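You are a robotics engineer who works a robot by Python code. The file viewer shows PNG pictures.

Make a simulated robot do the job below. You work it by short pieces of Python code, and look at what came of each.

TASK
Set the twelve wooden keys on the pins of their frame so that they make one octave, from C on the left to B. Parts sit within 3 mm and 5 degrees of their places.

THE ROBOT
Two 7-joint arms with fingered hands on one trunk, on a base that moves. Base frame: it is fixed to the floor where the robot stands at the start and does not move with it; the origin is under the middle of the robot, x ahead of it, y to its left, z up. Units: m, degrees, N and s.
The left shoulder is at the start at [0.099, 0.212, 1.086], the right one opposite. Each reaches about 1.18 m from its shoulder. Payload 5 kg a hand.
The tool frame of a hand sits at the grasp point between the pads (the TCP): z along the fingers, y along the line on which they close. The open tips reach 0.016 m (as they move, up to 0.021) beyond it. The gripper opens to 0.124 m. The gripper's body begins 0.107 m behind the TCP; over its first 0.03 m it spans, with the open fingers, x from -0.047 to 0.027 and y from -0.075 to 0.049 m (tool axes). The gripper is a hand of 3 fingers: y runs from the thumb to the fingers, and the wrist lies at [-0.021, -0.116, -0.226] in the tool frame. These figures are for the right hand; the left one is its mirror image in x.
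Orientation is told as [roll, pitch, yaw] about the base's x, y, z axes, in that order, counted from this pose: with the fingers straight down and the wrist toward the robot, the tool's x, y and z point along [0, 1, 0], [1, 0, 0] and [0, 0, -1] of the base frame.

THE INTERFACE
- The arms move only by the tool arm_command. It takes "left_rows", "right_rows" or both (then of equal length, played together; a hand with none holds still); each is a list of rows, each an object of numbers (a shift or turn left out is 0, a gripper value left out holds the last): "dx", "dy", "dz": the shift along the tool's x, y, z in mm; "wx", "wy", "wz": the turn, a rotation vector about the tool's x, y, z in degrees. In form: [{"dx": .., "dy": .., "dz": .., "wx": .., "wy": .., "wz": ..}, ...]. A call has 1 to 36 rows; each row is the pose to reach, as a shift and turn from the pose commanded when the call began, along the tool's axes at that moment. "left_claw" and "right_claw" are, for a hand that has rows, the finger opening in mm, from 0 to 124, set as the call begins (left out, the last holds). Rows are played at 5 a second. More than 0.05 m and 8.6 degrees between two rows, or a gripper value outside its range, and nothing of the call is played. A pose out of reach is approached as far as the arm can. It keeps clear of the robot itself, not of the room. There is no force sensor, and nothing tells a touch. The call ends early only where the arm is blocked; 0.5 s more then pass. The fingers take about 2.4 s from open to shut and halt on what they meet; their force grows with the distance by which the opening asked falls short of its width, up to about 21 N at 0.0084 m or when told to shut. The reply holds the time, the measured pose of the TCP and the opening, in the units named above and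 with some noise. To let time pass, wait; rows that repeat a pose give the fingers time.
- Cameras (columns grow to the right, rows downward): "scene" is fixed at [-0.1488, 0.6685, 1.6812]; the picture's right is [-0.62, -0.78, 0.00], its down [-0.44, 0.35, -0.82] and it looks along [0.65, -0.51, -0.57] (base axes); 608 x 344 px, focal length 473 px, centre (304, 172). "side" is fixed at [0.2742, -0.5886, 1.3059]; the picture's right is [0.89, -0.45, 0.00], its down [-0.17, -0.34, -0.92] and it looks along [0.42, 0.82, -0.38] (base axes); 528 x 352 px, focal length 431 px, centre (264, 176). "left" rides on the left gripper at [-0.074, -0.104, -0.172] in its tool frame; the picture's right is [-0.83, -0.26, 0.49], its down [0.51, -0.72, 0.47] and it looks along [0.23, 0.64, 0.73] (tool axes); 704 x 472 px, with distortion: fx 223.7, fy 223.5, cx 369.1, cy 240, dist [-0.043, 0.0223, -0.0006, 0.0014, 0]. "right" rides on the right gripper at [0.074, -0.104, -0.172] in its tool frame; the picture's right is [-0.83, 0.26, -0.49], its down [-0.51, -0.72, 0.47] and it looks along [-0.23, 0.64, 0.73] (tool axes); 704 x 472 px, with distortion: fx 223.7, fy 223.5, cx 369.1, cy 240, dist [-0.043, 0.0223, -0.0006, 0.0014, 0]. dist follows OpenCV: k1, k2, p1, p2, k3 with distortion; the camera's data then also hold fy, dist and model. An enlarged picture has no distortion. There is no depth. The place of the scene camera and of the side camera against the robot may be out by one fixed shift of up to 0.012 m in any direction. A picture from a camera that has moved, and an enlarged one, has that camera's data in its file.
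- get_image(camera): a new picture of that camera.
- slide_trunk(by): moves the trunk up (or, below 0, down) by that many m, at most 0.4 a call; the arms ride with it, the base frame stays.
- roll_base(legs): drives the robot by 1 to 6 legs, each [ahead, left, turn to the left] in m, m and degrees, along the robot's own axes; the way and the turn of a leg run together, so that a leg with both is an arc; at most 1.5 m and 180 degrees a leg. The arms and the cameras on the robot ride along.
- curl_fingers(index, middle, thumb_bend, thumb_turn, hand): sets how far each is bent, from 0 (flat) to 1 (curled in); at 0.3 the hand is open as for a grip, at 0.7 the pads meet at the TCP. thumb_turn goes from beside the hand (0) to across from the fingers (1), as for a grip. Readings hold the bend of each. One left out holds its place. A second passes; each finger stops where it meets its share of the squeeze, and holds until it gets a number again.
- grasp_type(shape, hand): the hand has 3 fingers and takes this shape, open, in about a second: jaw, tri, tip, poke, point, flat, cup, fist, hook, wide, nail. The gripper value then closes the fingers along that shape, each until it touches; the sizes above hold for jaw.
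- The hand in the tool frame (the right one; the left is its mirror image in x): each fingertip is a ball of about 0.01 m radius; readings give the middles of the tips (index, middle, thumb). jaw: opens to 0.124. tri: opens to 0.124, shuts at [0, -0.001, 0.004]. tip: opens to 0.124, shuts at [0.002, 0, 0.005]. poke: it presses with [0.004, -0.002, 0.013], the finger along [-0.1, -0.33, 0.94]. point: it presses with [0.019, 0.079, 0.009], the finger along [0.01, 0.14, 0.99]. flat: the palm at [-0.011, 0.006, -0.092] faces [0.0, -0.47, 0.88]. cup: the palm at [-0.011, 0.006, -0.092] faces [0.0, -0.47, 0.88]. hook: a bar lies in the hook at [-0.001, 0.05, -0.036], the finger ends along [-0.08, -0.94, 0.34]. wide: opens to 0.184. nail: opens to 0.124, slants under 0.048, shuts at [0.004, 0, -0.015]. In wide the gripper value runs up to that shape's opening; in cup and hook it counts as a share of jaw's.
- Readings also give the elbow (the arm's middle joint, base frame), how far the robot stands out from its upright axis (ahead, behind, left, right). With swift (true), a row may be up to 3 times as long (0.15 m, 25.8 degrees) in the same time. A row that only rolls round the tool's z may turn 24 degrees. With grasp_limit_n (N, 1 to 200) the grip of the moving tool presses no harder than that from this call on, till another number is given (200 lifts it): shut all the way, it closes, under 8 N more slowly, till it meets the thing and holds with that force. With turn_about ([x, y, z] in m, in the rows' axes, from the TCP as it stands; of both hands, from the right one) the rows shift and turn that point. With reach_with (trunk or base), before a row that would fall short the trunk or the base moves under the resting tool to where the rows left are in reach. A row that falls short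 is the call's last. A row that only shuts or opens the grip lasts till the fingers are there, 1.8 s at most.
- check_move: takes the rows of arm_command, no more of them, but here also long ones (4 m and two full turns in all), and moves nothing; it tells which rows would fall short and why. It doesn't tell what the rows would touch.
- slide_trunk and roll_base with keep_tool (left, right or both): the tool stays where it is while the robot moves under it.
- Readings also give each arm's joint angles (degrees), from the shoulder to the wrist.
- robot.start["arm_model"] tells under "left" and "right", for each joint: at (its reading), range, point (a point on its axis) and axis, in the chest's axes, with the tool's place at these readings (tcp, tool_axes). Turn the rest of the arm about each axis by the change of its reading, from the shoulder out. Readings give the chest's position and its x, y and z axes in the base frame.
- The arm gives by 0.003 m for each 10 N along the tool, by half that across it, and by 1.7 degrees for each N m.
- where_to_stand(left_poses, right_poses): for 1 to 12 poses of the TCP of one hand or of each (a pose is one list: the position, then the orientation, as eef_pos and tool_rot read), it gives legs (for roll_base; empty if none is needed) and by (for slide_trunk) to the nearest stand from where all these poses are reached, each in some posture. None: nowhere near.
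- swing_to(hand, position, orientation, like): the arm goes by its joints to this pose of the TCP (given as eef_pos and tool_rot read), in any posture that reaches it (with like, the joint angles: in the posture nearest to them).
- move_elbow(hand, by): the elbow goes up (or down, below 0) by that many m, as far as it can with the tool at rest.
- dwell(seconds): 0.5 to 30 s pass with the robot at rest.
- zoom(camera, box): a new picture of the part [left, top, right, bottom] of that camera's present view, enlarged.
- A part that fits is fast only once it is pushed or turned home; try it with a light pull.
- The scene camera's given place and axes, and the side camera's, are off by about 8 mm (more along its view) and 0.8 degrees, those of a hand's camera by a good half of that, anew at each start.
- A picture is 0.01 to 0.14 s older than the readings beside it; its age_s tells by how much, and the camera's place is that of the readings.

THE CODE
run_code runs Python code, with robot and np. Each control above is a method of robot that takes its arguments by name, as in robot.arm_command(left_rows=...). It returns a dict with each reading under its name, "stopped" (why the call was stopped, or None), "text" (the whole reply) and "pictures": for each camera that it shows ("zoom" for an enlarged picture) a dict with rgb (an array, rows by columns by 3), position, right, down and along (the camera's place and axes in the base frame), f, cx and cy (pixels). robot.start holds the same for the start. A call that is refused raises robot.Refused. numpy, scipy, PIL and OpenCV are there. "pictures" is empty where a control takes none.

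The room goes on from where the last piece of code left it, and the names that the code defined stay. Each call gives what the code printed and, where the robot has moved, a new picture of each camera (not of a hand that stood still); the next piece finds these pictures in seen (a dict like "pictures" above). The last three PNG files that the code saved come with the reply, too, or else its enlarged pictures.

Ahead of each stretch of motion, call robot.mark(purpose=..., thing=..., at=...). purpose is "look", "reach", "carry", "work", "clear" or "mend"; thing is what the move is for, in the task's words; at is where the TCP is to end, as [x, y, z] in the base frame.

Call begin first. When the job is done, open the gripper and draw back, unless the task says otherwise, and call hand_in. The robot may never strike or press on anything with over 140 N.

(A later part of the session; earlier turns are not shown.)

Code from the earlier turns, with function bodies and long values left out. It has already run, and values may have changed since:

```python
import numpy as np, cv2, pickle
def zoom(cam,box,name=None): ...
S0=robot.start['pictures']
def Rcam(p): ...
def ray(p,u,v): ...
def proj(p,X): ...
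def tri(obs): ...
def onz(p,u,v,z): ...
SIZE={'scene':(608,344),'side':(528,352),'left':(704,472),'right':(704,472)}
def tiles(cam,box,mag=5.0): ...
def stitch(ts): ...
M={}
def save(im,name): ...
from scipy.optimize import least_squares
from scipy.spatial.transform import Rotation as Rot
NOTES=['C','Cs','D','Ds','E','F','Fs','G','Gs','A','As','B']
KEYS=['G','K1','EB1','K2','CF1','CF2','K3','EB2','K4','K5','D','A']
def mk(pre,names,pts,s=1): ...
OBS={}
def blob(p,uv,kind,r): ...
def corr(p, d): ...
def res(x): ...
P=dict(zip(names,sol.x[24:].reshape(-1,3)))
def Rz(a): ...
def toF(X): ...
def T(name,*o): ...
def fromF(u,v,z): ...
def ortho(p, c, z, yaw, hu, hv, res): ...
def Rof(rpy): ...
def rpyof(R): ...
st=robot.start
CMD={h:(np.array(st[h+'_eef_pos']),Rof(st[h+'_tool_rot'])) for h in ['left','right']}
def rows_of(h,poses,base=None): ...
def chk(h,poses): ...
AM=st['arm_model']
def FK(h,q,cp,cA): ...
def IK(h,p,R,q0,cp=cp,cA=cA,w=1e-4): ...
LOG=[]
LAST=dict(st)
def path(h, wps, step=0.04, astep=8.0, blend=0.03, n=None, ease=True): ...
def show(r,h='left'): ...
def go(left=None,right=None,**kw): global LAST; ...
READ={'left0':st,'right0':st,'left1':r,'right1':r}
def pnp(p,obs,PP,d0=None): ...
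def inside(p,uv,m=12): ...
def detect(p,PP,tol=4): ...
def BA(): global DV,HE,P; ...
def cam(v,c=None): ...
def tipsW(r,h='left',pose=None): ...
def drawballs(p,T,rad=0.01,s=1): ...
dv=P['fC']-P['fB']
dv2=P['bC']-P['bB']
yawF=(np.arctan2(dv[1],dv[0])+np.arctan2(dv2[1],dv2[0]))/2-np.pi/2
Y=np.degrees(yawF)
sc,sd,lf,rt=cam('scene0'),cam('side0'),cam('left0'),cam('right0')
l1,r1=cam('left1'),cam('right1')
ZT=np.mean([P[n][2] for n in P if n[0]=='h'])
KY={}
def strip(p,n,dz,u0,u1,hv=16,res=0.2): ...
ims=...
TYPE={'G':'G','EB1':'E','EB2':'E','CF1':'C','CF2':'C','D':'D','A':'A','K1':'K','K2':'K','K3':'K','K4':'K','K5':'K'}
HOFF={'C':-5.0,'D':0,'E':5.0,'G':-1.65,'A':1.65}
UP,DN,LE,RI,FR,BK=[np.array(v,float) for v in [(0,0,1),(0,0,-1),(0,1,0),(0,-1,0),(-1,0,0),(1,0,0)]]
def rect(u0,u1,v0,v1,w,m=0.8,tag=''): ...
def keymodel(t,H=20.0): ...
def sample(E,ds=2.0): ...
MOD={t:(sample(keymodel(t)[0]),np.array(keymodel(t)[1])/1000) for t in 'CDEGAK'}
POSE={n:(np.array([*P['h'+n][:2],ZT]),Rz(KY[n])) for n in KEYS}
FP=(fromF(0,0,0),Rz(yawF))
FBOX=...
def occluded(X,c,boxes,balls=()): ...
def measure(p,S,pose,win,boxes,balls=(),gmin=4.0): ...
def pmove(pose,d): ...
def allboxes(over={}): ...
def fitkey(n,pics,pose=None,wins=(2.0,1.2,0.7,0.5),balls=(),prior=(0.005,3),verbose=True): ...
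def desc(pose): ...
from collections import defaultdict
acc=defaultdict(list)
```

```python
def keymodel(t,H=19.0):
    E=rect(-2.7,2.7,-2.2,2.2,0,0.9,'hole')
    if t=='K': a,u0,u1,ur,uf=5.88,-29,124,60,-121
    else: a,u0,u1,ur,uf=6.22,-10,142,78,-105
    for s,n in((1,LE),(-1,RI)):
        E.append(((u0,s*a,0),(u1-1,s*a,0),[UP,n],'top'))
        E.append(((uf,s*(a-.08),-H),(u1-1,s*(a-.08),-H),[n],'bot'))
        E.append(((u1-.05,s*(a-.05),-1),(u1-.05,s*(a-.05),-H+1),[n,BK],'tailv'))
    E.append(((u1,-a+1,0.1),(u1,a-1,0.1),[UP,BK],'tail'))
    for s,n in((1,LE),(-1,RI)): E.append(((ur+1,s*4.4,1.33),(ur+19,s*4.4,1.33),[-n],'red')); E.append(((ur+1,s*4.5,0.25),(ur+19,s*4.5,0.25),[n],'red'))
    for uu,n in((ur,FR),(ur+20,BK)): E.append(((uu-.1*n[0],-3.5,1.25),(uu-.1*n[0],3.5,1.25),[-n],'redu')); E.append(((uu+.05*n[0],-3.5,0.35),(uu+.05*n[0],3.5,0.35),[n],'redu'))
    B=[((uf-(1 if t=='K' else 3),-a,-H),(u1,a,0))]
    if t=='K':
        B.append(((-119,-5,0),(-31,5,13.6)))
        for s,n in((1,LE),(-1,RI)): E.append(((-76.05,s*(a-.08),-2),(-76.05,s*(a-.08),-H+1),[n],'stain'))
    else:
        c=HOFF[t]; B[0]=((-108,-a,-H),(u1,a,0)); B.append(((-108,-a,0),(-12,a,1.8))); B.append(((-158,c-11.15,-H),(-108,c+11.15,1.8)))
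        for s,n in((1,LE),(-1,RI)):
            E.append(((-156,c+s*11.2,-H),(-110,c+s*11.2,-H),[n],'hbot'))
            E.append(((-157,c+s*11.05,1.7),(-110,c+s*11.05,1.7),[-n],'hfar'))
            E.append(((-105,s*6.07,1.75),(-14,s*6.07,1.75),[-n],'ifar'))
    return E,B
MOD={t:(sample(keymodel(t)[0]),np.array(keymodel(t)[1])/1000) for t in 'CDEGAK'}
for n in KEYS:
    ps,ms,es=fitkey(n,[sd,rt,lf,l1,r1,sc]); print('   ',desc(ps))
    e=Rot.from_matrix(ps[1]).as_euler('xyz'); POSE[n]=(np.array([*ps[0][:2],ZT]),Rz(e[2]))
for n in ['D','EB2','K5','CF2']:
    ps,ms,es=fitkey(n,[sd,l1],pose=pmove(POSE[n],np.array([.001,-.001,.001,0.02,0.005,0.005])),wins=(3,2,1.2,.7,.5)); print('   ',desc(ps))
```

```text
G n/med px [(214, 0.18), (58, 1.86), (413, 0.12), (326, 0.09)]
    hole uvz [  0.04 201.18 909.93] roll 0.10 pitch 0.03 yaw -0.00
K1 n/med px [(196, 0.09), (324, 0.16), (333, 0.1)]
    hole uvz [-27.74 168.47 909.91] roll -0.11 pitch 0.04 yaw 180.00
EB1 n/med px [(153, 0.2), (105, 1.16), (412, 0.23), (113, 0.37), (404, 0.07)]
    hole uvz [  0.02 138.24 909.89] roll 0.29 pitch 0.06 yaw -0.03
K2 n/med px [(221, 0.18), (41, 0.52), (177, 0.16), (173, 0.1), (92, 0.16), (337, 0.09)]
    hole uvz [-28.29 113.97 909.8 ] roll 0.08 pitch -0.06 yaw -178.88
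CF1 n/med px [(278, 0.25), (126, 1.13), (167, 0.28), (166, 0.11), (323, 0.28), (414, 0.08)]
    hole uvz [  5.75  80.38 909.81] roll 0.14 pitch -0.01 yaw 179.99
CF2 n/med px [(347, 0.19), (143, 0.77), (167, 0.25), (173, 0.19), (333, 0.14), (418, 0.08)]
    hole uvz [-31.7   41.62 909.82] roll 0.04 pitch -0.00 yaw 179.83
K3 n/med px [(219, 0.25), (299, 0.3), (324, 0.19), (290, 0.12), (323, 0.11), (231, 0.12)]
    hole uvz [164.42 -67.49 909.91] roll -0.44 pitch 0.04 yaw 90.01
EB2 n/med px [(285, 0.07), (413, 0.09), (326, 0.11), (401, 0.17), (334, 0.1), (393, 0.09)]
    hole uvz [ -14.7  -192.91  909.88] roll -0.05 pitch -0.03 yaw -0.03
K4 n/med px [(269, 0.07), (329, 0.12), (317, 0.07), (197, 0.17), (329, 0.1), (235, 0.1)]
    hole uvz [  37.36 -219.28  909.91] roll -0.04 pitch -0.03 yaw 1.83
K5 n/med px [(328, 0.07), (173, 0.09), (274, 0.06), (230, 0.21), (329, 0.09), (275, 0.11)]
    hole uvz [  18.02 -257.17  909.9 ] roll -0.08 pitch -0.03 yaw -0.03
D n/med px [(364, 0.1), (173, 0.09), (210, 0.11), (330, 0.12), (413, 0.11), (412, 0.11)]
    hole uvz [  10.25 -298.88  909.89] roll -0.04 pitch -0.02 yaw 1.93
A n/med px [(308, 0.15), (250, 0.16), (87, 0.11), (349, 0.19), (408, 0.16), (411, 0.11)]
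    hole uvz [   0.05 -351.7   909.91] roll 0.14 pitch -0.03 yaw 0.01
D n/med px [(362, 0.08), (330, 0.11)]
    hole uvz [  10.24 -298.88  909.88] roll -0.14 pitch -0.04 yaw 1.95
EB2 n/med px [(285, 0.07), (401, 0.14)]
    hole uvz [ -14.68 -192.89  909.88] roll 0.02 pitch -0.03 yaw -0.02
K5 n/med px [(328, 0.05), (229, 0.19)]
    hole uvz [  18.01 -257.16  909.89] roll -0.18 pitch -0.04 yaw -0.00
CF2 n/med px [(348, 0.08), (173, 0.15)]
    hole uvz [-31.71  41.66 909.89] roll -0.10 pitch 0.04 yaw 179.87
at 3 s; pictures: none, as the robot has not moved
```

```python
def F3(*o): return toF(tri(o)[0]).round(1)
s_=2026/1988
print('ffelt',F3((sd,456,535),(rt,355,1855),(l1,730,315)),F3((sd,287,313),(lf,1133,1583),(l1,1154,787)),F3((lf,905,1236),(l1,843,909),(sc,628,524)),F3((lf,1663,993),(l1,523,431),(rt,773*s_,1445*s_)))
print('bfelt',F3((sd,922,172),(lf,549,686),(l1,233,1152)),F3((sd,1176,348),(lf,1070,441),(rt,1352*s_,913*s_)),F3((sd,1231,337),(lf,1022,400),(rt,1398*s_,874*s_)))
print('rail',F3((lf,700,926),(l1,524,1041),(sc,516,401)),F3((lf,757,1015),(l1,624,1006),(sc,548,433)),F3((lf,1432,760),(sd,865,424),(rt,1022*s_,1218*s_)),F3((lf,1334,673),(sd,941,408),(rt,1114*s_,1133*s_)))
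print('labC',F3((lf,1165,1594),(l1,1087,695)),F3((lf,1250,1575),(l1,1143,673)),F3((lf,1305,1655),(l1,1206,736)),F3((lf,1217,1674),(l1,1146,762)))
print('labB',F3((rt,203,1826),(l1,786,366)),F3((rt,314,1869),(l1,749,330)),F3((rt,208,1964),(l1,790,310)),F3((rt,89,1919),(l1,828,346)))
print('brail',F3((sd,1176,357),(rt,1352*s_,924*s_),(lf,1078,446)),F3((sd,1236,343),(rt,1406*s_,877*s_)))
```

```text
ffelt [-145.7 -161.2  907.7] [-145.5   10.2  907.4] [-68.4   9.9 908.4] [ -68.  -161.6  906.4]
bfelt [116.6  10.3 917.4] [ 116.2 -161.6  918.4] [ 137.6 -161.9  918. ]
rail [ 22.6  11.5 916.3] [ -6.7  12.2 917.9] [  -5.4 -163.3  916. ] [  23.3 -163.   915.9]
labC [-143.6   -0.   935.4] [-143.5   -3.1  967.8] [-161.4   -2.6  915.1] [-178.3   -7.6  792.5]
labB [-150.4 -138.1  899.4] [-149.8 -156.2  900.2] [-164.6 -156.   898.9] [-165.  -137.8  898.5]
brail [ 114.8 -163.3  915.9] [ 139.  -163.6  916.3]
at 3 s; pictures: none, as the robot has not moved
```

```python
def frect(u0,u1,v0,v1,z,tag): return [(a,b,n,tag+str(i)) for i,(a,b,n,_) in enumerate(rect(u0,u1,v0,v1,z,1.5))]
FE=frect(-145.6,-68.2,-161.5,10.1,907.6,'ff')+frect(116.3,137.6,-161.7,10.3,918,'bf')+frect(-164.7,-150,-156.2,-138,899,'lb')+frect(-164.7,-150,-13.4,4.8,899,'lc')
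FBOX=np.array([((-5.5,-163,896),(23,11.5,916)),((114.8,-163,896),(139,11.5,916)),((-147,-163,896),(-66.5,11.5,906))])/1000
for it,win in enumerate((1.3,0.8)):
    FE2=[]
    for a,b,ns,tag in FE:
        S=sample([(a,b,ns,tag)]); t=S['T'][0]; lat=np.cross(UP,t); A=[]
        for p in [sd,rt,lf,l1,r1,sc]:
            i,u,nn=measure(p,S,FP,win,allboxes())
            if not len(i): continue
            X=S['X'][i]@FP[1].T+FP[0]; e=((u-proj(p,X))*nn).sum(1)
            A.append(np.stack([((proj(p,X+0.001*FP[1]@k)-proj(p,X))*nn).sum(1) for k in (lat,UP)]+[e],1))
        A=np.vstack(A); s=least_squares(lambda x:np.concatenate([A[:,:2]@x-A[:,2],x*0.5]),np.zeros(2),loss='cauchy',f_scale=0.5)
        d=lat*s.x[0]+UP*s.x[1]; FE2.append((np.array(a)+d,np.array(b)+d,ns,tag))
        if it: print(tag,len(A),FE2[-1][0].round(2),FE2[-1][1].round(2),round(float(np.median(np.abs(s.fun))),2))
    FE=FE2
```

```text
ff0 204 [-144.1  -161.75  908.36] [ -69.7  -161.75  908.36] 0.25
ff1 182 [-144.1    10.42  908.37] [-69.7   10.42 908.37] 0.2
ff2 430 [-145.98 -160.    907.45] [-145.98    8.6   907.45] 0.12
ff3 482 [ -67.96 -160.    908.54] [-67.96   8.6  908.54] 0.08
bf0 54 [ 117.8  -162.08  917.51] [ 136.1  -162.08  917.51] 0.44
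bf1 54 [117.8   10.39 918.  ] [136.1   10.39 918.  ] 0.4
bf2 484 [ 114.85 -160.2   919.25] [114.85   8.8  919.25] 0.31
bf3 476 [ 139.1  -160.2   917.65] [139.1    8.8  917.65] 0.11
lb0 25 [-163.2  -155.82  898.99] [-151.5  -155.82  898.99] 0.07
lb1 25 [-163.2  -137.71  898.97] [-151.5  -137.71  898.97] 0.25
lb2 35 [-164.94 -154.7   899.09] [-164.94 -139.5   899.09] 0.06
lb3 35 [-149.87 -154.7   899.12] [-149.87 -139.5   899.12] 0.17
lc0 25 [-163.2   -13.82  898.93] [-151.5   -13.82  898.93] 0.07
lc1 23 [-163.2     4.34  898.94] [-151.5     4.34  898.94] 0.11
lc2 28 [-164.92  -11.9   899.04] [-164.92    3.3   899.04] 0.03
lc3 35 [-149.81  -11.9   899.08] [-149.81    3.3   899.08] 0.14
at 3 s; pictures: none, as the robot has not moved
```

```python
def farrect(u0,u1,v0,v1,z,tag): return [(a,b,[n],tag) for (a,b,_,_),n in zip(rect(u0,u1,v0,v1,z,1.5),(LE,RI,BK,FR))]
FE=farrect(-146,-68,-161.75,10.4,908.4,'ff')+farrect(116,138,-161.75,10.4,918.4,'bf')+frect(-164.93,-149.85,-155.82,-137.75,899,'lb')+frect(-164.93,-149.85,-13.82,4.3,899,'lc')
FS=sample(FE,1.5)
def locate(p,held=None,hpose=None,wins=(3,1.5,0.8,0.5),balls=(),verbose=True,dbg=None):
    over={held:hpose} if held else {}; bx=allboxes(over)
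    objs=[(FS,FP)]+[(MOD[TYPE[n]][0],POSE[n]) for n in KEYS if n!=held]
    p0=p
    for win in wins:
        X,U,N=[],[],[]
        for S,ps in objs:
            i,u,nn=measure(p,S,ps,win,bx,balls); X.append(S['X'][i]@ps[1].T+ps[0]); U.append(u); N.append(nn)
        tips=[n for n in P if n[0] in 'bf']; TX=np.array([P[n] for n in tips]); oc=occluded(TX+[0,0,3e-4],p['position'],bx,balls); nt=0
        for n,x,o_ in zip(tips,TX,oc):
            uv=proj(p,x)[0]
            if o_ or not inside(p,uv,20) or win>1.6: continue
            q=blob(p,uv,'t',14)
            if q is not None and np.linalg.norm(q-uv)<3:
                nt+=1
                for k in range(4): X.append([x,x]); U.append([q,q]); N.append(np.eye(2))
        X,U,N=np.vstack(X),np.vstack(U),np.vstack(N)
        f=lambda d: np.concatenate([((proj(corr(p,d),X)-U)*N).sum(1),d[:3]/0.001,d[3:]/np.radians(0.3)])
        s=least_squares(f,np.zeros(6),loss='cauchy',f_scale=max(0.6,win),x_scale=0.001); p=corr(p,s.x)
    if verbose: print('locate n',len(X),'tips',nt,'med',round(float(np.median(np.abs(s.fun))),2),'moved mm',((p['position']-p0['position'])*1000).round(2),'deg',Rot.from_matrix(Rcam(p).T@Rcam(p0)).as_rotvec(degrees=True).round(2))
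    return p
_=locate(corr(l1,np.array([.001,-.001,.001,.002,-.002,.002]))); print((_['position']-l1['position'])*1000)
cp=np.array(LAST['chest position']); cA=LAST['chest axes']; qn=np.array(LAST['left_joint angles'])
def fam(p,R,q0,zs):
    lo,hi=np.array(AM['left']['range']).T
    for ze in zs:
        def f(q):
            a,B,pts=FK('left',q,cp,cA); return np.concatenate([(a-p)*10,Rot.from_matrix(B@R.T).as_rotvec(),[pts[3][2]-ze]])
        s=least_squares(f,np.clip(q0,lo+.01,hi-.01),bounds=(lo,hi)); print(ze,s.x.round(0),round(float(np.linalg.norm(s.fun)),4),FK('left',s.x,cp,cA)[2][3].round(3))
fam(np.array([0.72,-0.171,0.91]),Rof([0,0,Y-90]),qn,[1.0,1.05,1.1,1.15,1.2])
fam(np.array([0.62,0.23,0.91]),Rof([0,0,Y+90]),np.array([147,45,-108,123,89,-114,160.]),[1.1,1.15,1.2,1.25,1.3])
```

```text
locate n 2814 tips 24 med 0.18 moved mm [1.38 0.96 0.84] deg [0.14 0.15 0.07]
[ 0.2231 -0.0808  0.0772]
1.0 [113.  17. -67.  89.  92. -75. -25.] 0.0 [0.557 0.319 1.   ]
1.05 [120.  19. -76.  89.  99. -68. -26.] 0.0 [0.56  0.335 1.05 ]
1.1 [127.  20. -86.  89. 107. -61. -28.] 0.0 [0.559 0.343 1.1  ]
1.15 [134.  20. -95.  89. 115. -54. -31.] 0.0 [0.556 0.342 1.15 ]
1.2 [ 141.   19. -105.   89.  125.  -48.  -35.] 0.0 [0.549 0.334 1.2  ]
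1.1 [ 144.   47. -105.  123.   87. -115.  159.] 0.0994 [0.437 0.535 1.193]
1.15 [ 145.   46. -106.  123.   88. -115.  159.] 0.0524 [0.439 0.531 1.199]
1.2 [ 146.   45. -107.  123.   88. -115.  159.] 0.0054 [0.441 0.527 1.205]
1.25 [ 154.   43. -116.  123.   91. -109.  160.] 0.0 [0.435 0.514 1.25 ]
1.3 [ 162.   39. -126.  123.   94. -101.  159.] 0.0 [0.426 0.492 1.3  ]
at 3 s; pictures: none, as the robot has not moved
```

```python
def Rx(a): return Rot.from_rotvec([a,0,0],degrees=True).as_matrix()
def Ry(a): return Rot.from_rotvec([0,a,0],degrees=True).as_matrix()
CT=np.array([0,-0.0006,0.0047])
def grip_pose(kp,ug,wg,roll=-1.5):
    R=kp[1]@Rx(roll)@np.diag([1.,-1,-1]); return kp[0]+kp[1]@np.array([ug,0,wg])/1000-R@CT,R
gp,gR=grip_pose(POSE['A'],46,-4); print(gp,rpyof(gR))
tgt=gp+[0,0,0.055]
lo,hi=np.array(AM['left']['range']).T
def ikz(p,R,q0,ze):
    def f(q):
        a,B,pts=FK('left',q,cp,cA); return np.concatenate([(a-p)*10,Rot.from_matrix(B@R.T).as_rotvec(),[0.1*(pts[3][2]-ze)]])
    return least_squares(f,np.clip(q0,lo+.01,hi-.01),bounds=(lo,hi)).x
qt=ikz(tgt,gR,qn,1.15); print(qt.round(0))
for t in np.linspace(0,1,7):
    a,B,pts=FK('left',qn+(qt-qn)*t,cp,cA); print(a.round(3),rpyof(B).round(0),pts[3].round(3))
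```

```text
[ 0.7169 -0.1724  0.9106] [  0.     -1.5   -93.319]
[133.  21. -88.  89. 114. -60. -28.]
[0.72 0.12 1.1 ] [  0.   0. -93.] [0.501 0.467 1.04 ]
[0.724 0.056 1.087] [ -0.  -1. -94.] [0.515 0.447 1.056]
[ 0.724 -0.003  1.07 ] [ -0.  -2. -95.] [0.527 0.426 1.074]
[ 0.722 -0.056  1.049] [ -1.  -2. -95.] [0.537 0.406 1.092]
[ 0.719 -0.103  1.024] [ -1.  -2. -95.] [0.545 0.386 1.111]
[ 0.717 -0.142  0.996] [ -1.  -2. -94.] [0.551 0.366 1.13 ]
[ 0.717 -0.172  0.966] [  0.  -2. -93.] [0.555 0.346 1.15 ]
at 3 s; pictures: none, as the robot has not moved
```

```python
robot.mark(purpose='reach',thing='wooden key A',at=gp.round(4).tolist())
r=robot.swing_to(hand='left',position=tgt.tolist(),orientation=rpyof(gR).tolist(),like=qt.tolist())
CMD['left']=(tgt,gR); LAST=r; LOG.append(({k:v for k,v in r.items() if k!='pictures'},dict(CMD))); show(r); show(r,'right')
```

```text
t 5.3 stop None | pos [0.7163, -0.1724, 0.9657] rot [0.1, -1.5, -93.5] w 0.0284
  err mm [-0.6 -0.   0.1] deg [-0.01 -0.1  -0.18] elbow [0.5595, 0.3454, 1.1225] q [129.8, 20.2, -83.1, 89.1, 110.1, -63.3, -26.9]
  tips [[-8.5, 22.8, 5.3], [15.1, 23.4, 4.8], [-0.7, -24.4, 3.8]] chest [0.0826, 0.0007, 1.1001] base [0.0037, 0.0035, 0.2]
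t 5.3 stop None | pos [0.6592, -0.3592, 1.1607] rot [0.2, 0.0, 25.0] w 0.1237
  err mm [-0.8  0.8  0.7] deg [0.18 0.08 0.  ] elbow [0.3055, -0.6439, 1.0996] q [122.4, 67.8, -45.4, 109.0, -88.0, 93.8, -163.9]
  tips [[8.9, 70.2, 3.7], [-16.3, 72.1, 5.4], [0.3, -71.8, 2.5]] chest [0.0826, 0.0007, 1.1001] base [0.0037, 0.0035, 0.2]
at 5 s; pictures: scene, left, side
```

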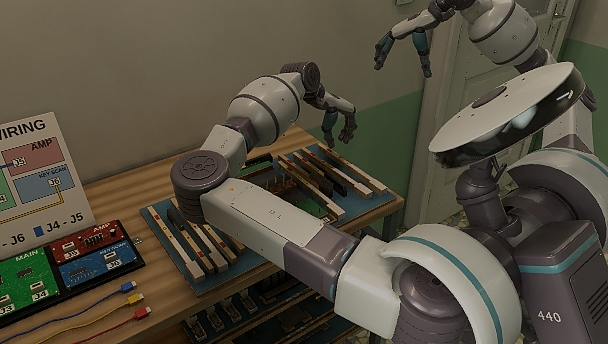

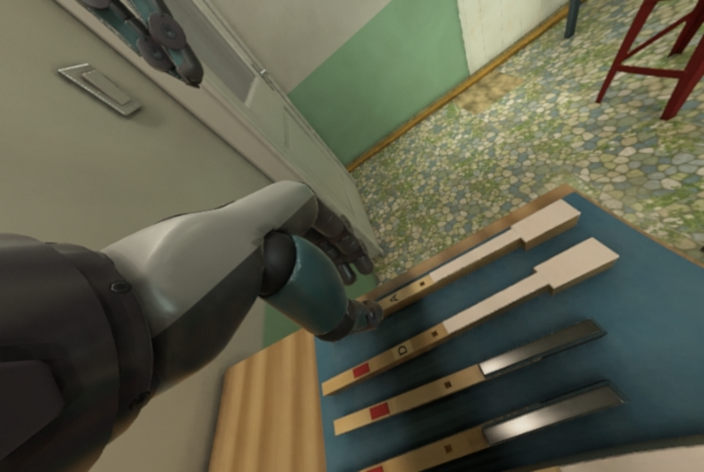

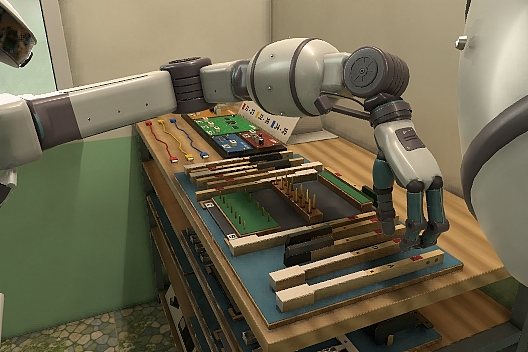

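```python
def snap(c,box,mag): return corr(stitch(tiles(c,box,mag)),HE[c])
def boxof(c,X,m=8):
    base=dict(S0[c]) 
    if c in('left','right'): base=robot.get_image(camera=c)['pictures'][c]
    u=proj(corr(base,HE[c]),np.array(X)); W_,H_=SIZE[c]
    return [max(u[:,0].min()-m,0),max(u[:,1].min()-m,0),min(u[:,0].max()+m,W_),min(u[:,1].max()+m,H_)]
rawL=stitch(tiles('left',[310,190,640,470],3.2)); 
CS=[]
for pic,rd in [(M['left0'],st),(M['left1'],READ['left1']),(rawL,r)]:
    Rt=Rof(rd['left_tool_rot']); CS.append((Rt.T@(pic['position']-rd['left_eef_pos']),Rt.T@Rcam(pic).T)); print(CS[-1][0],CS[-1][1].T.ravel())
CN=(np.mean([c[0] for c in CS],0),Rot.from_matrix([c[1] for c in CS]).mean().as_matrix())
CN=((CN[0]+np.array([-0.074,-0.104,-0.172]))/2,CN[1])
CTRUE=(CN[0]+CN[1]@HE['left'][:3],CN[1]@Rot.from_rotvec(HE['left'][3:]).as_matrix())
def hand_from_cam(p):
    R=Rcam(p).T@CTRUE[1].T; return p['position']-R@CTRUE[0],R
def handballs(hp,r):
    T_=tipsW(r,pose=hp); B=[(t,0.0125) for t in T_]
    for t,tl in zip(T_,np.array(r['left_fingertips'])):
        s=np.sign(tl[1])
        for dy,dz in ((.008,-.012),(.014,-.022),(.02,-.035),(.024,-.05),(.026,-.065),(.026,-.08)): B.append((hp[0]+hp[1]@(tl+[0,s*dy,dz]),0.017))
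    for y in(-0.04,0,0.03):
        for z in(-0.1,-0.13): B.append((hp[0]+hp[1]@np.array([0.008,y,z]),0.036))
    return B
def herr(hp): return f"hand-cmd mm {((hp[0]-CMD['left'][0])*1000).round(2)} deg {Rot.from_matrix(hp[1]@CMD['left'][1].T).as_rotvec(degrees=True).round(2)}"
lc=locate(corr(rawL,HE['left']),balls=handballs(CMD['left'],r)); hp=hand_from_cam(lc); print(herr(hp))
T_=tipsW(r,pose=hp)
a=snap('side',boxof('side',T_,14),6); b=snap('scene',boxof('scene',T_,10),6); c=snap('right',boxof('right',T_,14),6)
def cropballs(p,T_,m=60,s=2):
    u=proj(p,T_)*s; im=drawballs(p,T_,s=s); x0,y0=np.maximum(u.min(0)-m*s,0).astype(int); x1,y1=(u.max(0)+m*s).astype(int); return im[y0:y1,x0:x1]
def hcat(ims):
    Hh=max(i.shape[0] for i in ims); return np.hstack([np.pad(i,((0,Hh-i.shape[0]),(0,6),(0,0))) for i in ims])
save(hcat([cropballs(p,T_) for p in (a,b,c,lc)]),'tips2.png')
```

```text
[-0.0733 -0.1038 -0.1727] [-0.8317 -0.2596  0.4909  0.5044 -0.723   0.4721  0.2324  0.6403  0.7322]
[-0.0749 -0.1043 -0.1712] [-0.8289 -0.263   0.4938  0.5083 -0.7226  0.4685  0.2336  0.6393  0.7326]
[-0.0725 -0.1044 -0.1712] [-0.8324 -0.2595  0.4897  0.5036 -0.7231  0.4728  0.2314  0.6401  0.7327]
locate n 969 tips 0 med 0.09 moved mm [0.57 0.98 1.09] deg [-0.02  0.16 -0.08]
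hand-cmd mm [0.29 1.   0.28] deg [-0.05  0.2  -0.2 ]
at 5 s; pictures: tips2.png
```

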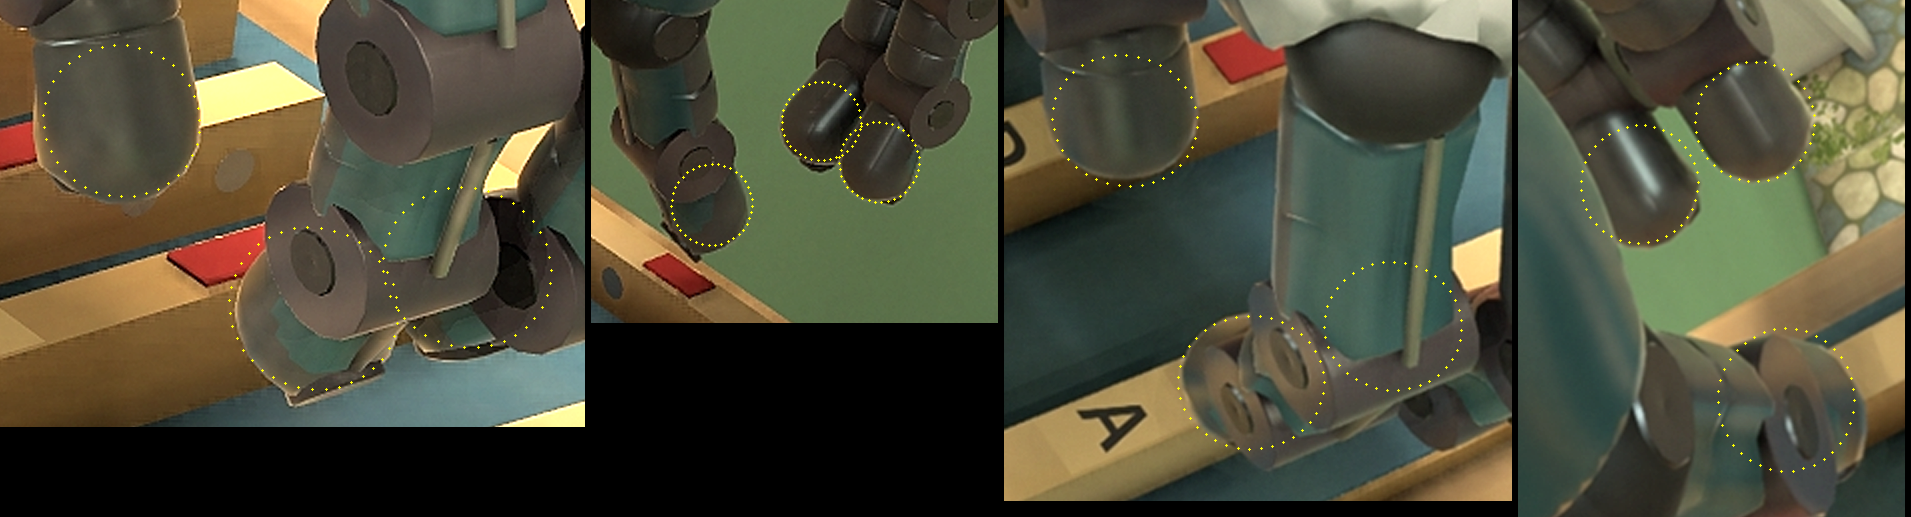

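```python
def comp(pose,hp):
    # command that brings the hand to pose, given that it stands at hp under the present command
    dp=CMD['left'][0]-hp[0]; dR=CMD['left'][1]@hp[1].T
    return pose[0]+dp,dR@pose[1]
g=comp((gp,gR),hp)
go(left=path('left',[g],step=0.022))
r=go(left=[g],left_claw=0,grasp_limit_n=12)
```

```text
t 6.6 stop None | pos [0.7165, -0.1735, 0.9119] rot [0.1, -1.5, -93.5] w 0.0284
  err mm [-0.1 -0.2  1.6] deg [-0.06  0.1  -0.38] elbow [0.559, 0.3457, 1.0982] q [127.8, 20.7, -86.3, 90.3, 108.6, -59.3, -27.8]
  tips [[-8.5, 22.8, 5.3], [15.1, 23.4, 4.8], [-0.7, -24.4, 3.8]] chest [0.0836, 0.0004, 1.0955] base [0.0037, 0.0035, 0.2]
t 8.1 stop None | pos [0.7163, -0.1728, 0.9107] rot [0.1, -1.3, -93.0] w 0.0064
  err mm [-0.3  0.5  0.4] deg [0.14 0.09 0.12] elbow [0.5606, 0.3454, 1.1023] q [127.9, 20.7, -86.5, 90.5, 108.1, -59.2, -27.3]
  tips [[-8.9, 13.4, 4.8], [16.3, 12.5, 4.7], [0.1, -16.2, 3.7]] chest [0.0836, 0.0005, 1.0955] base [0.0037, 0.0035, 0.2]
at 8 s; pictures: scene, left, side
```

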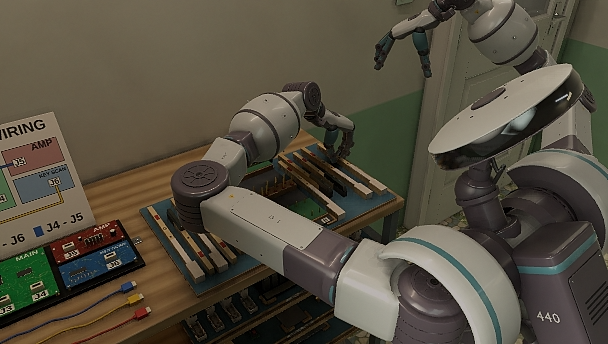

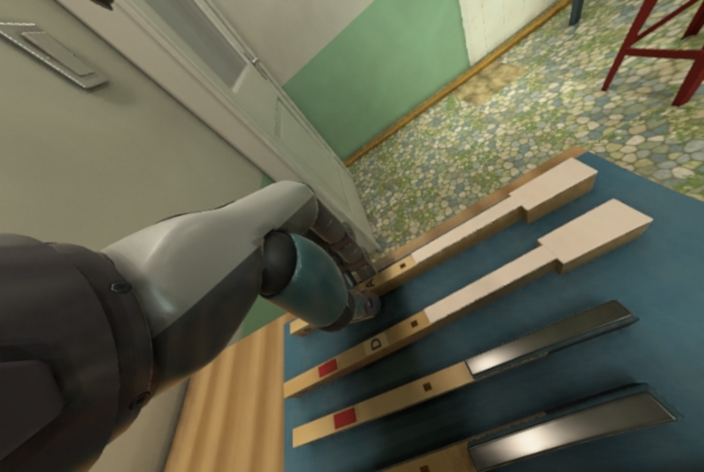

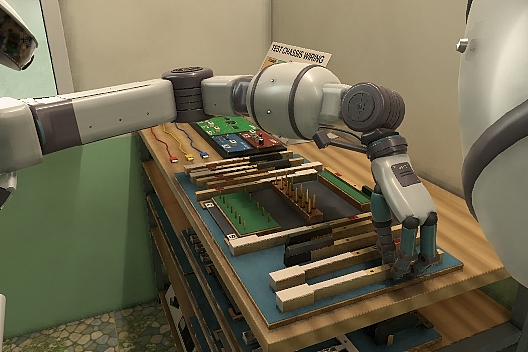

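```python
def keycorners(n,pose):
    B=MOD[TYPE[n]][1]; X=np.array([[b[i][0],b[j][1],b[k][2]] for b in B for i in(0,1) for j in(0,1) for k in(0,1)]); return X@pose[1].T+pose[0]
def overlay(p,n,pose,ms=None,gain=1.3,maxw=1500):
    im=np.clip(p['rgb']*gain,0,255).astype(np.uint8); S=MOD[TYPE[n]][0]
    if ms is not None:
        i,u,nn=ms; q=proj(p,S['X'][i]@pose[1].T+pose[0]); e=np.abs(((q-u)*nn).sum(1))
        for (a,b),ee in zip(q,e): cv2.circle(im,(int(round(a)),int(round(b))),1,(0,255,255) if ee<1 else (255,0,255),-1)
    return im
LBOX=[300,120,704,472]
def observe(n,guess,wins=(4,2.5,1.5,0.8,0.5),lmag=2.8,smag=4.5,useright=False,tag='o',pic=True):
    global lc,sdp,hp,MS
    bl=handballs(CMD['left'],LAST)
    lc=locate(snap('left',LBOX,lmag),n,guess,balls=bl); hp=hand_from_cam(lc); print(herr(hp))
    bl=handballs(hp,LAST)
    sdp=snap('side',boxof('side',keycorners(n,guess),6),smag); pics=[lc,sdp]
    ps,ms,es=fitkey(n,pics,pose=guess,wins=wins,balls=bl)
    lc=locate(lc,n,ps,wins=(0.6,0.5),balls=bl,verbose=False); hp=hand_from_cam(lc); pics=[lc,sdp]
    ps,ms,es=fitkey(n,pics,pose=ps,wins=(0.6,0.5),balls=bl,verbose=False); MS=ms
    print('  KEY',desc(ps))
    rel=(hp[1].T@(ps[0]-hp[0]),hp[1].T@ps[1]); print('  in hand',(rel[0]*1000).round(2),Rot.from_matrix(np.diag([1.,-1,-1])@rel[1]).as_euler('xyz',degrees=True).round(2))
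    Tk=(tipsW(LAST,pose=hp)-ps[0])@ps[1]*1000; print('  tips in key',Tk.round(1).tolist())
    if pic: save(overlay(lc,n,ps,ms[0]),tag+'_l.png'); save(overlay(sdp,n,ps,ms[1]),tag+'_s.png')
    return ps
kp=observe('A',POSE['A'])
```

```text
locate n 580 tips 0 med 0.1 moved mm [ 0.76  0.6  -1.07] deg [-0.05 -0.03  0.1 ]
hand-cmd mm [0.05 0.25 0.3 ] deg [ 0.05  0.08 -0.09]
A n/med px [(223, 0.07), (254, 0.12)]
  KEY hole uvz [   0.07 -350.95  909.86] roll 0.12 pitch -0.07 yaw 0.15
  in hand [-45.79  -2.1    0.62] [1.52 0.04 0.03]
  tips in key [[36.9, -15.6, -3.7], [62.1, -14.7, -3.7], [45.9, 14.0, -3.4]]
at 8 s; pictures: o_l.png, o_s.png
```

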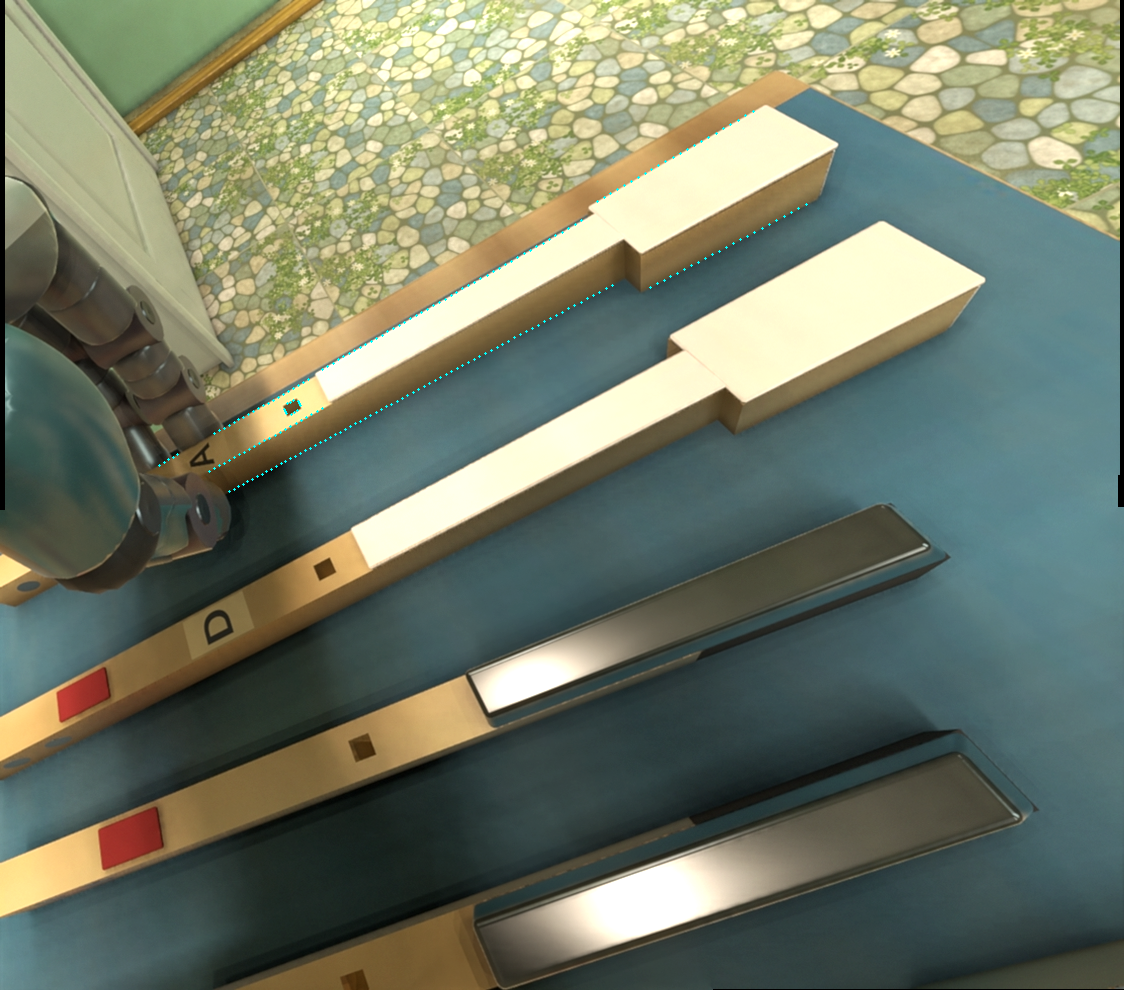

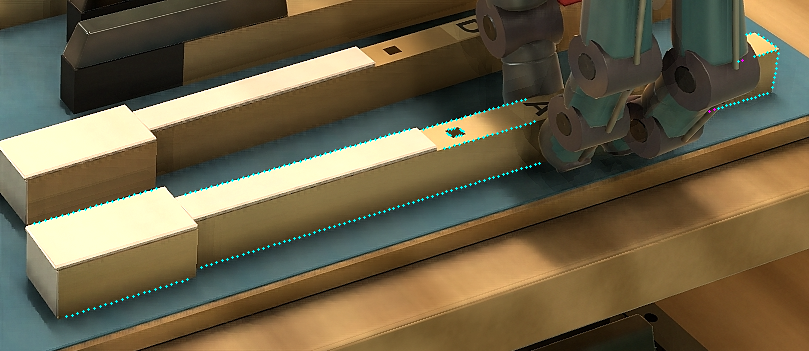

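```python
CT=np.array([0,-0.0015,0.0044])
def relof(hp,ps): return (hp[1].T@(ps[0]-hp[0]),hp[1].T@ps[1])
def hand_for(kp,rel): R=kp[1]@rel[1].T; return kp[0]-R@rel[0],R
def key_at(hpose,rel): return hpose[0]+hpose[1]@rel[0],hpose[1]@rel[1]
ZS=0.9374; ZTIP=0.9468
def target(note,ztop,tilt=0.0,wref=-11.0):
    # key pose with the hole's axis point at wref on the pin's axis; tilt>0 is nose down
    R=Rz(yawF)@Ry(-tilt); p=np.array([*P['b'+note][:2],ztop]); p[:2]-=(R@np.array([0,0,wref/1000]))[:2]; return p,R
def terr(ps,note):
    b=toF(P['b'+note]); f=toF(P['f'+note]); fl=(f-b)/1000
    hb=toF(ps[0]+ps[1]@[0,0,-0.019]); ht=toF(ps[0]); fb=toF(ps[0]+ps[1]@[fl[0],fl[1],-0.019])
    print('  hole bottom-pin',(hb-b).round(2),'hole top-pin',(ht-b).round(2),'front slot-pin',(fb-f).round(2),'over seat',round(ht[2]-ZS*1000,2))
rel=relof(hp,kp); hov=hand_for(target('A',ZTIP+0.019+0.005),rel)
robot.mark(purpose='carry',thing='wooden key A',at=hand_for(target('A',ZS),rel)[0].round(4).tolist())
c0=CMD['left']
pl=path('left',[(np.array([*c0[0][:2],0.99]),c0[1]),(np.array([*hov[0][:2],0.99]),hov[1]),hov],step=0.035,blend=0.04); print(len(pl))
r=go(left=pl)
kp=observe('A',key_at(CMD['left'],rel)); terr(kp,'A')
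```

```text
11
t 10.8 stop None | pos [0.731, 0.0519, 0.9713] rot [0.1, -1.3, -93.0] w 0.0001
  err mm [ 1.2 -1.  -0.2] deg [ 0.21 -0.07  0.36] elbow [0.4774, 0.5029, 1.1073] q [128.0, 41.9, -79.9, 96.2, 116.7, -71.0, -40.2]
  tips [[-8.1, 7.0, 5.2], [15.0, 3.4, 4.2], [0.4, -6.5, 2.9]] chest [0.0826, 0.0001, 1.0993] base [0.0037, 0.0035, 0.2]
locate n 939 tips 15 med 0.33 moved mm [-1.57  2.59 -0.5 ] deg [-0.18 -0.1   0.18]
hand-cmd mm [ 0.13 -0.27 -0.74] deg [-0.03 -0.22  0.26]
A n/med px [(103, 0.44), (120, 0.81)]
  KEY hole uvz [  -2.8  -125.24  970.08] roll -16.16 pitch -0.03 yaw -0.81
  in hand [-48.71  -1.83   0.42] [-14.63   0.26  -1.03]
  tips in key [[40.8, -6.7, -6.5], [63.8, -3.1, -4.4], [49.0, 5.9, -0.8]]
  hole bottom-pin [-2.86 -6.04  5.09] hole top-pin [-2.79 -0.75 23.34] front slot-pin [-2.82 -4.22 25.54] over seat 32.68
at 12 s; pictures: scene, left, side, o_l.png, o_s.png
```

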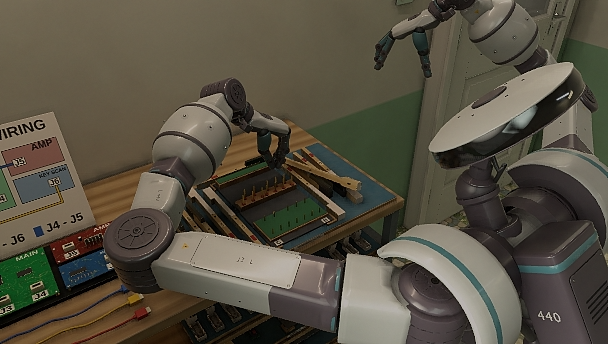

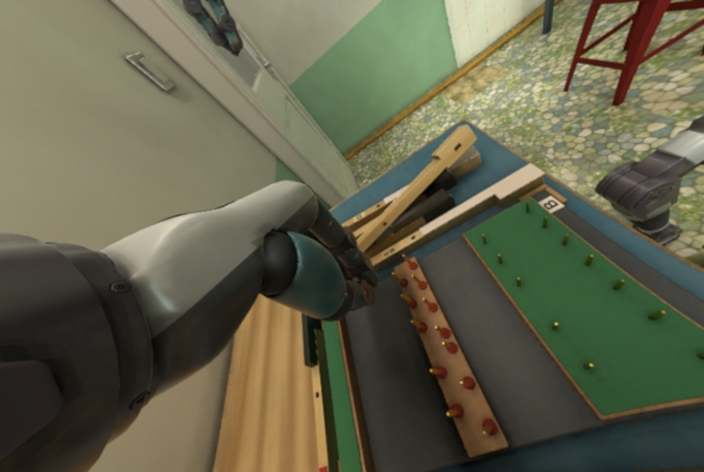

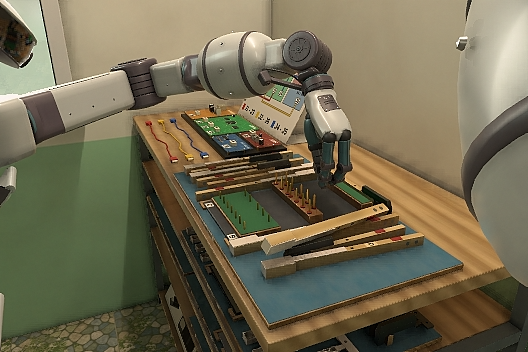

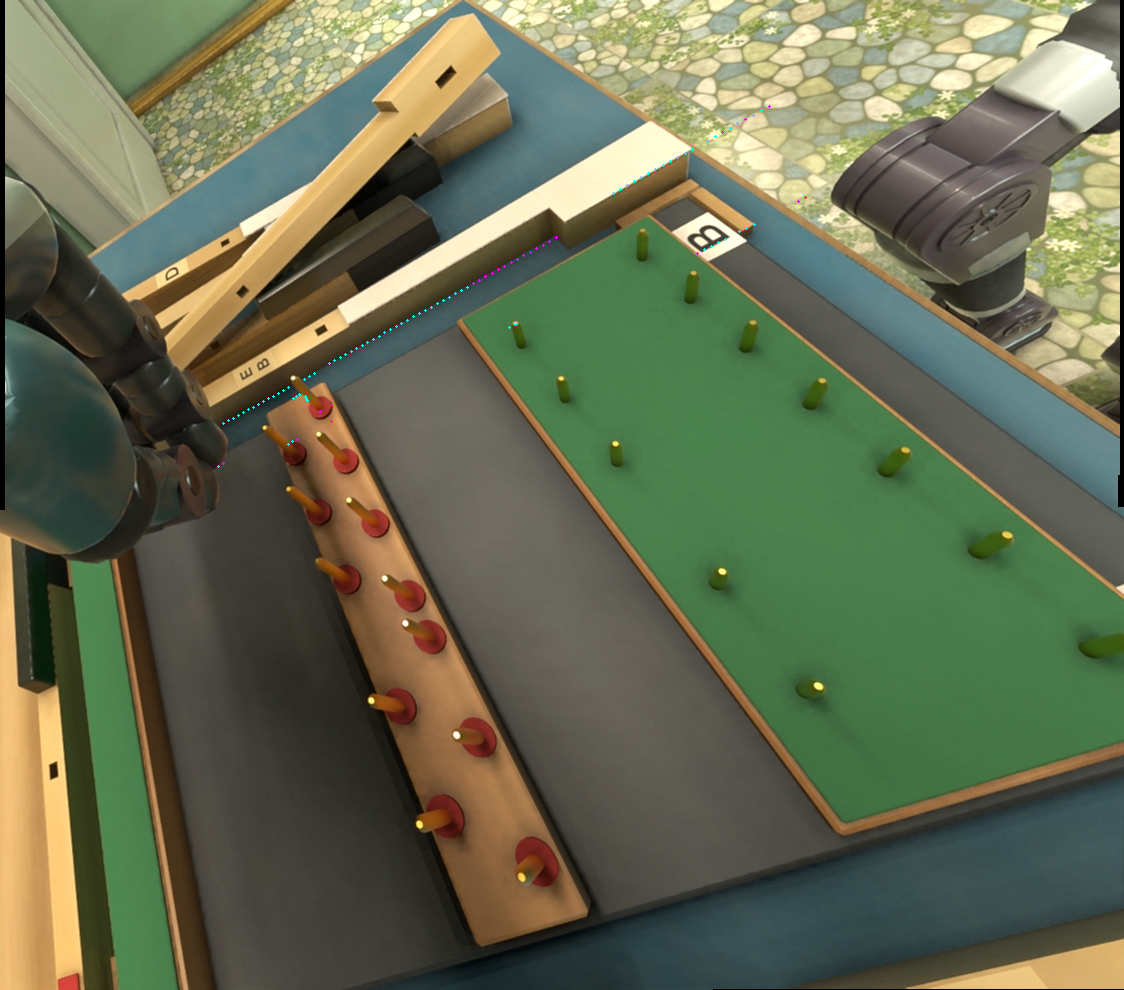

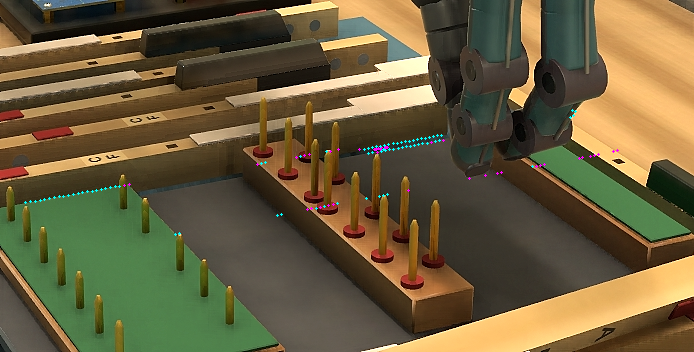

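```python
sd2=snap('side',[215,190,440,300],6); save(np.clip(sd2['rgb']*1.3,0,255).astype(np.uint8),'m_side.png')
sc2=snap('scene',[265,140,385,225],6); save(np.clip(sc2['rgb']*1.6,0,255).astype(np.uint8),'m_scene.png')
rt2=snap('right',[20,140,320,290],4.5); save(np.clip(rt2['rgb']*1.2,0,255).astype(np.uint8),'m_right.png')
```

```text
at 12 s; pictures: m_side.png, m_scene.png, m_right.png
```

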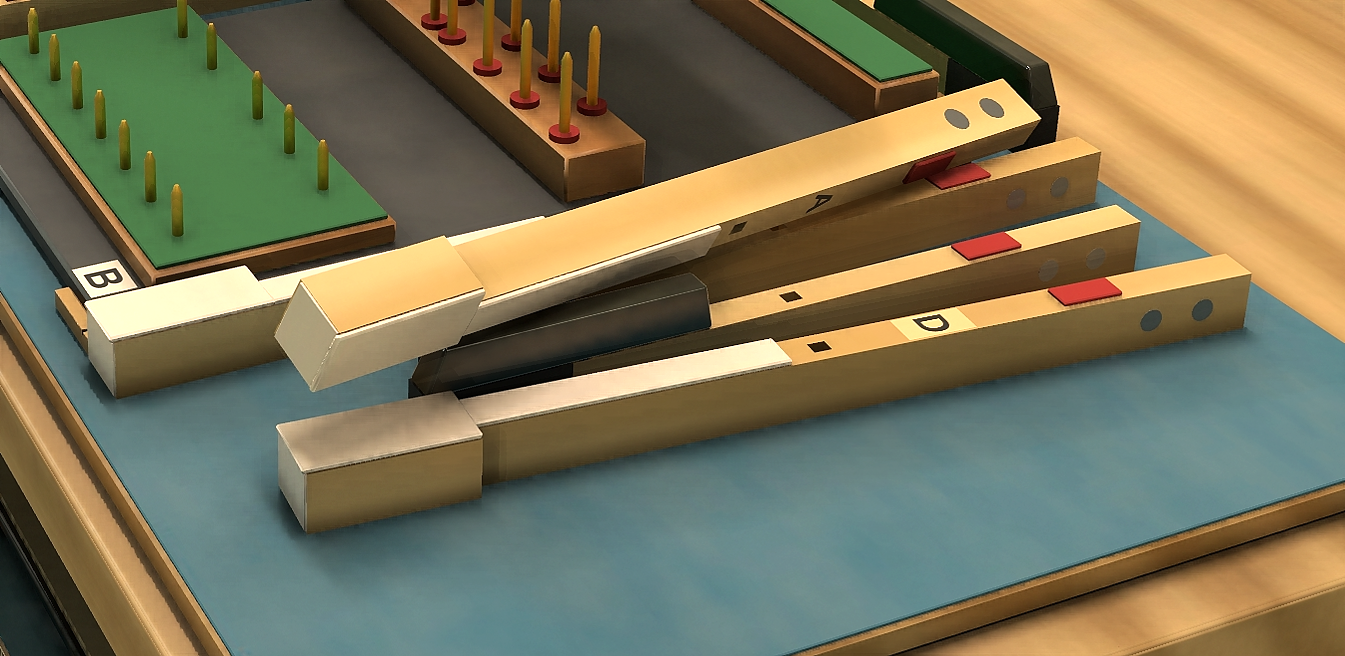

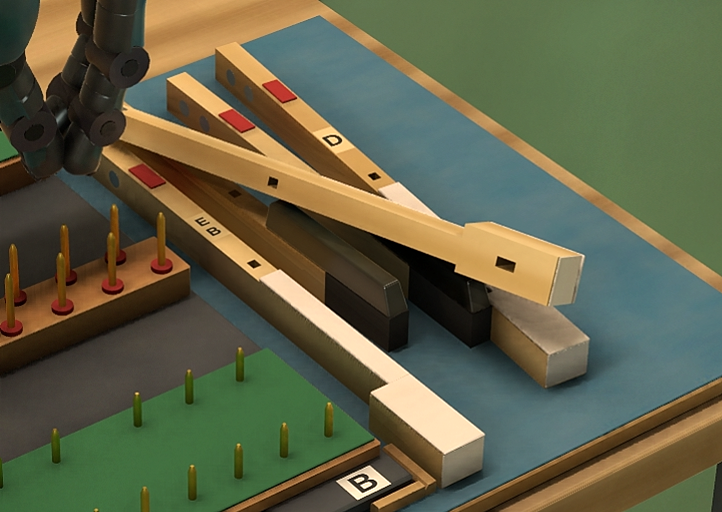

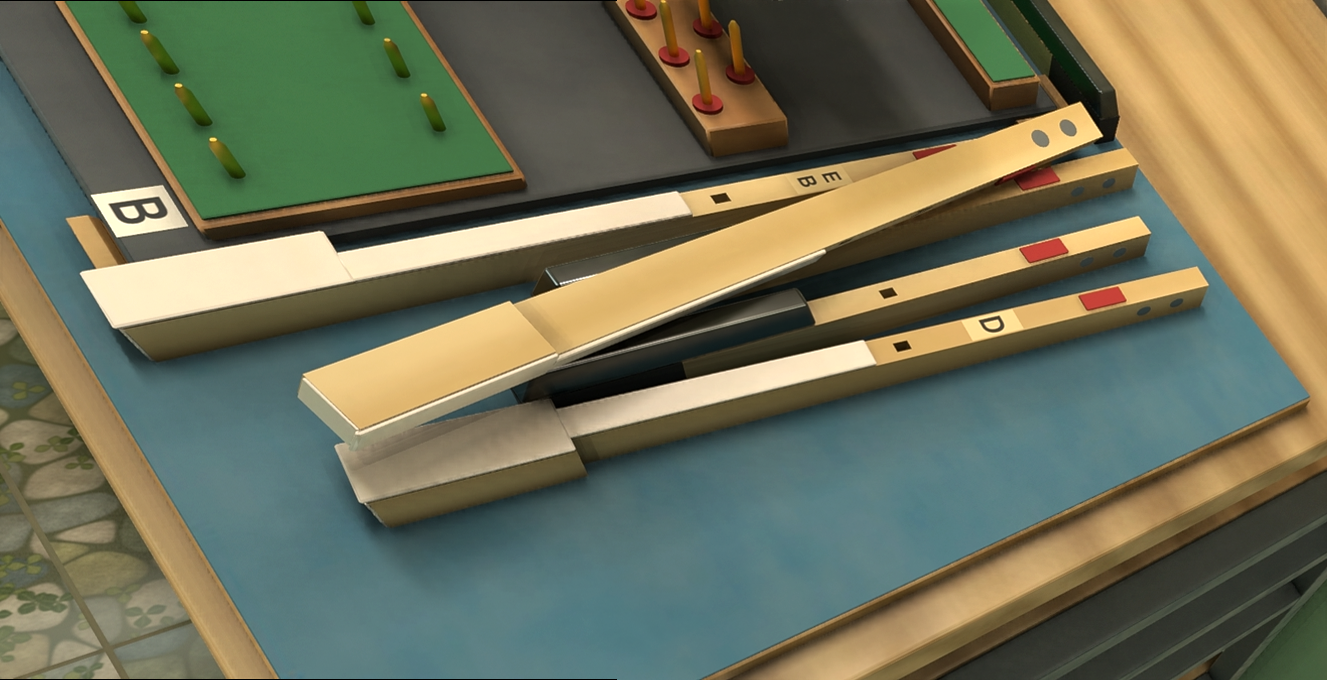

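```python
rt2=corr(rt2,DV['right1'])
def kabsch(L,Wd):
    L,Wd=np.array(L,float)/1000,np.array(Wd); R=Rot.align_vectors(Wd-Wd.mean(0),L-L.mean(0))[0].as_matrix(); return Wd.mean(0)-R@L.mean(0),R
def flat(h,r):
    d=r-h; return np.array([*h[:2],ZT]),Rz(np.arctan2(d[1],d[0]))
POSE['D']=flat(onz(sd2,819,346,ZT),onz(sd2,1085,292,ZT+.001)); POSE['K5']=flat(onz(sd2,790,296,ZT),onz(sd2,986,245,ZT+.001))
pts=[tri([(sd2,1003,79),(rt2,1081,102)]),tri([(sd2,1041,118),(rt2,1102,136)]),tri([(sd2,301,279),(rt2,303,378),(sc2,557,260)]),tri([(sd2,338,334),(rt2,357,431),(sc2,584,254)]),tri([(sd2,444,236),(rt2,512,301),(sc2,464,226)])]
print(pts)
L=[(142,-6.2,-19),(142,-6.2,0),(-158,-9.5,-19),(-158,-9.5,0),(-108,-9.5,-19)]
pa=kabsch(L,[p[0] for p in pts]); print(desc(pa))
```

```text
[(array([ 0.8273, -0.0132,  0.9235]), [0.1, 0.1]), (array([ 0.8288, -0.0308,  0.9167]), [0.2, 0.2]), (array([ 0.5342, -0.0724,  0.9576]), [0.7, 0.5, 0.4]), (array([ 0.5359, -0.0906,  0.9513]), [0.2, 0.5, 0.4]), (array([ 0.5834, -0.0628,  0.953 ]), [0.3, 0.5, 0.5])]
hole uvz [  15.   -243.04  940.15] roll 112.24 pitch 7.20 yaw 15.04
at 12 s; pictures: none, as the robot has not moved
```

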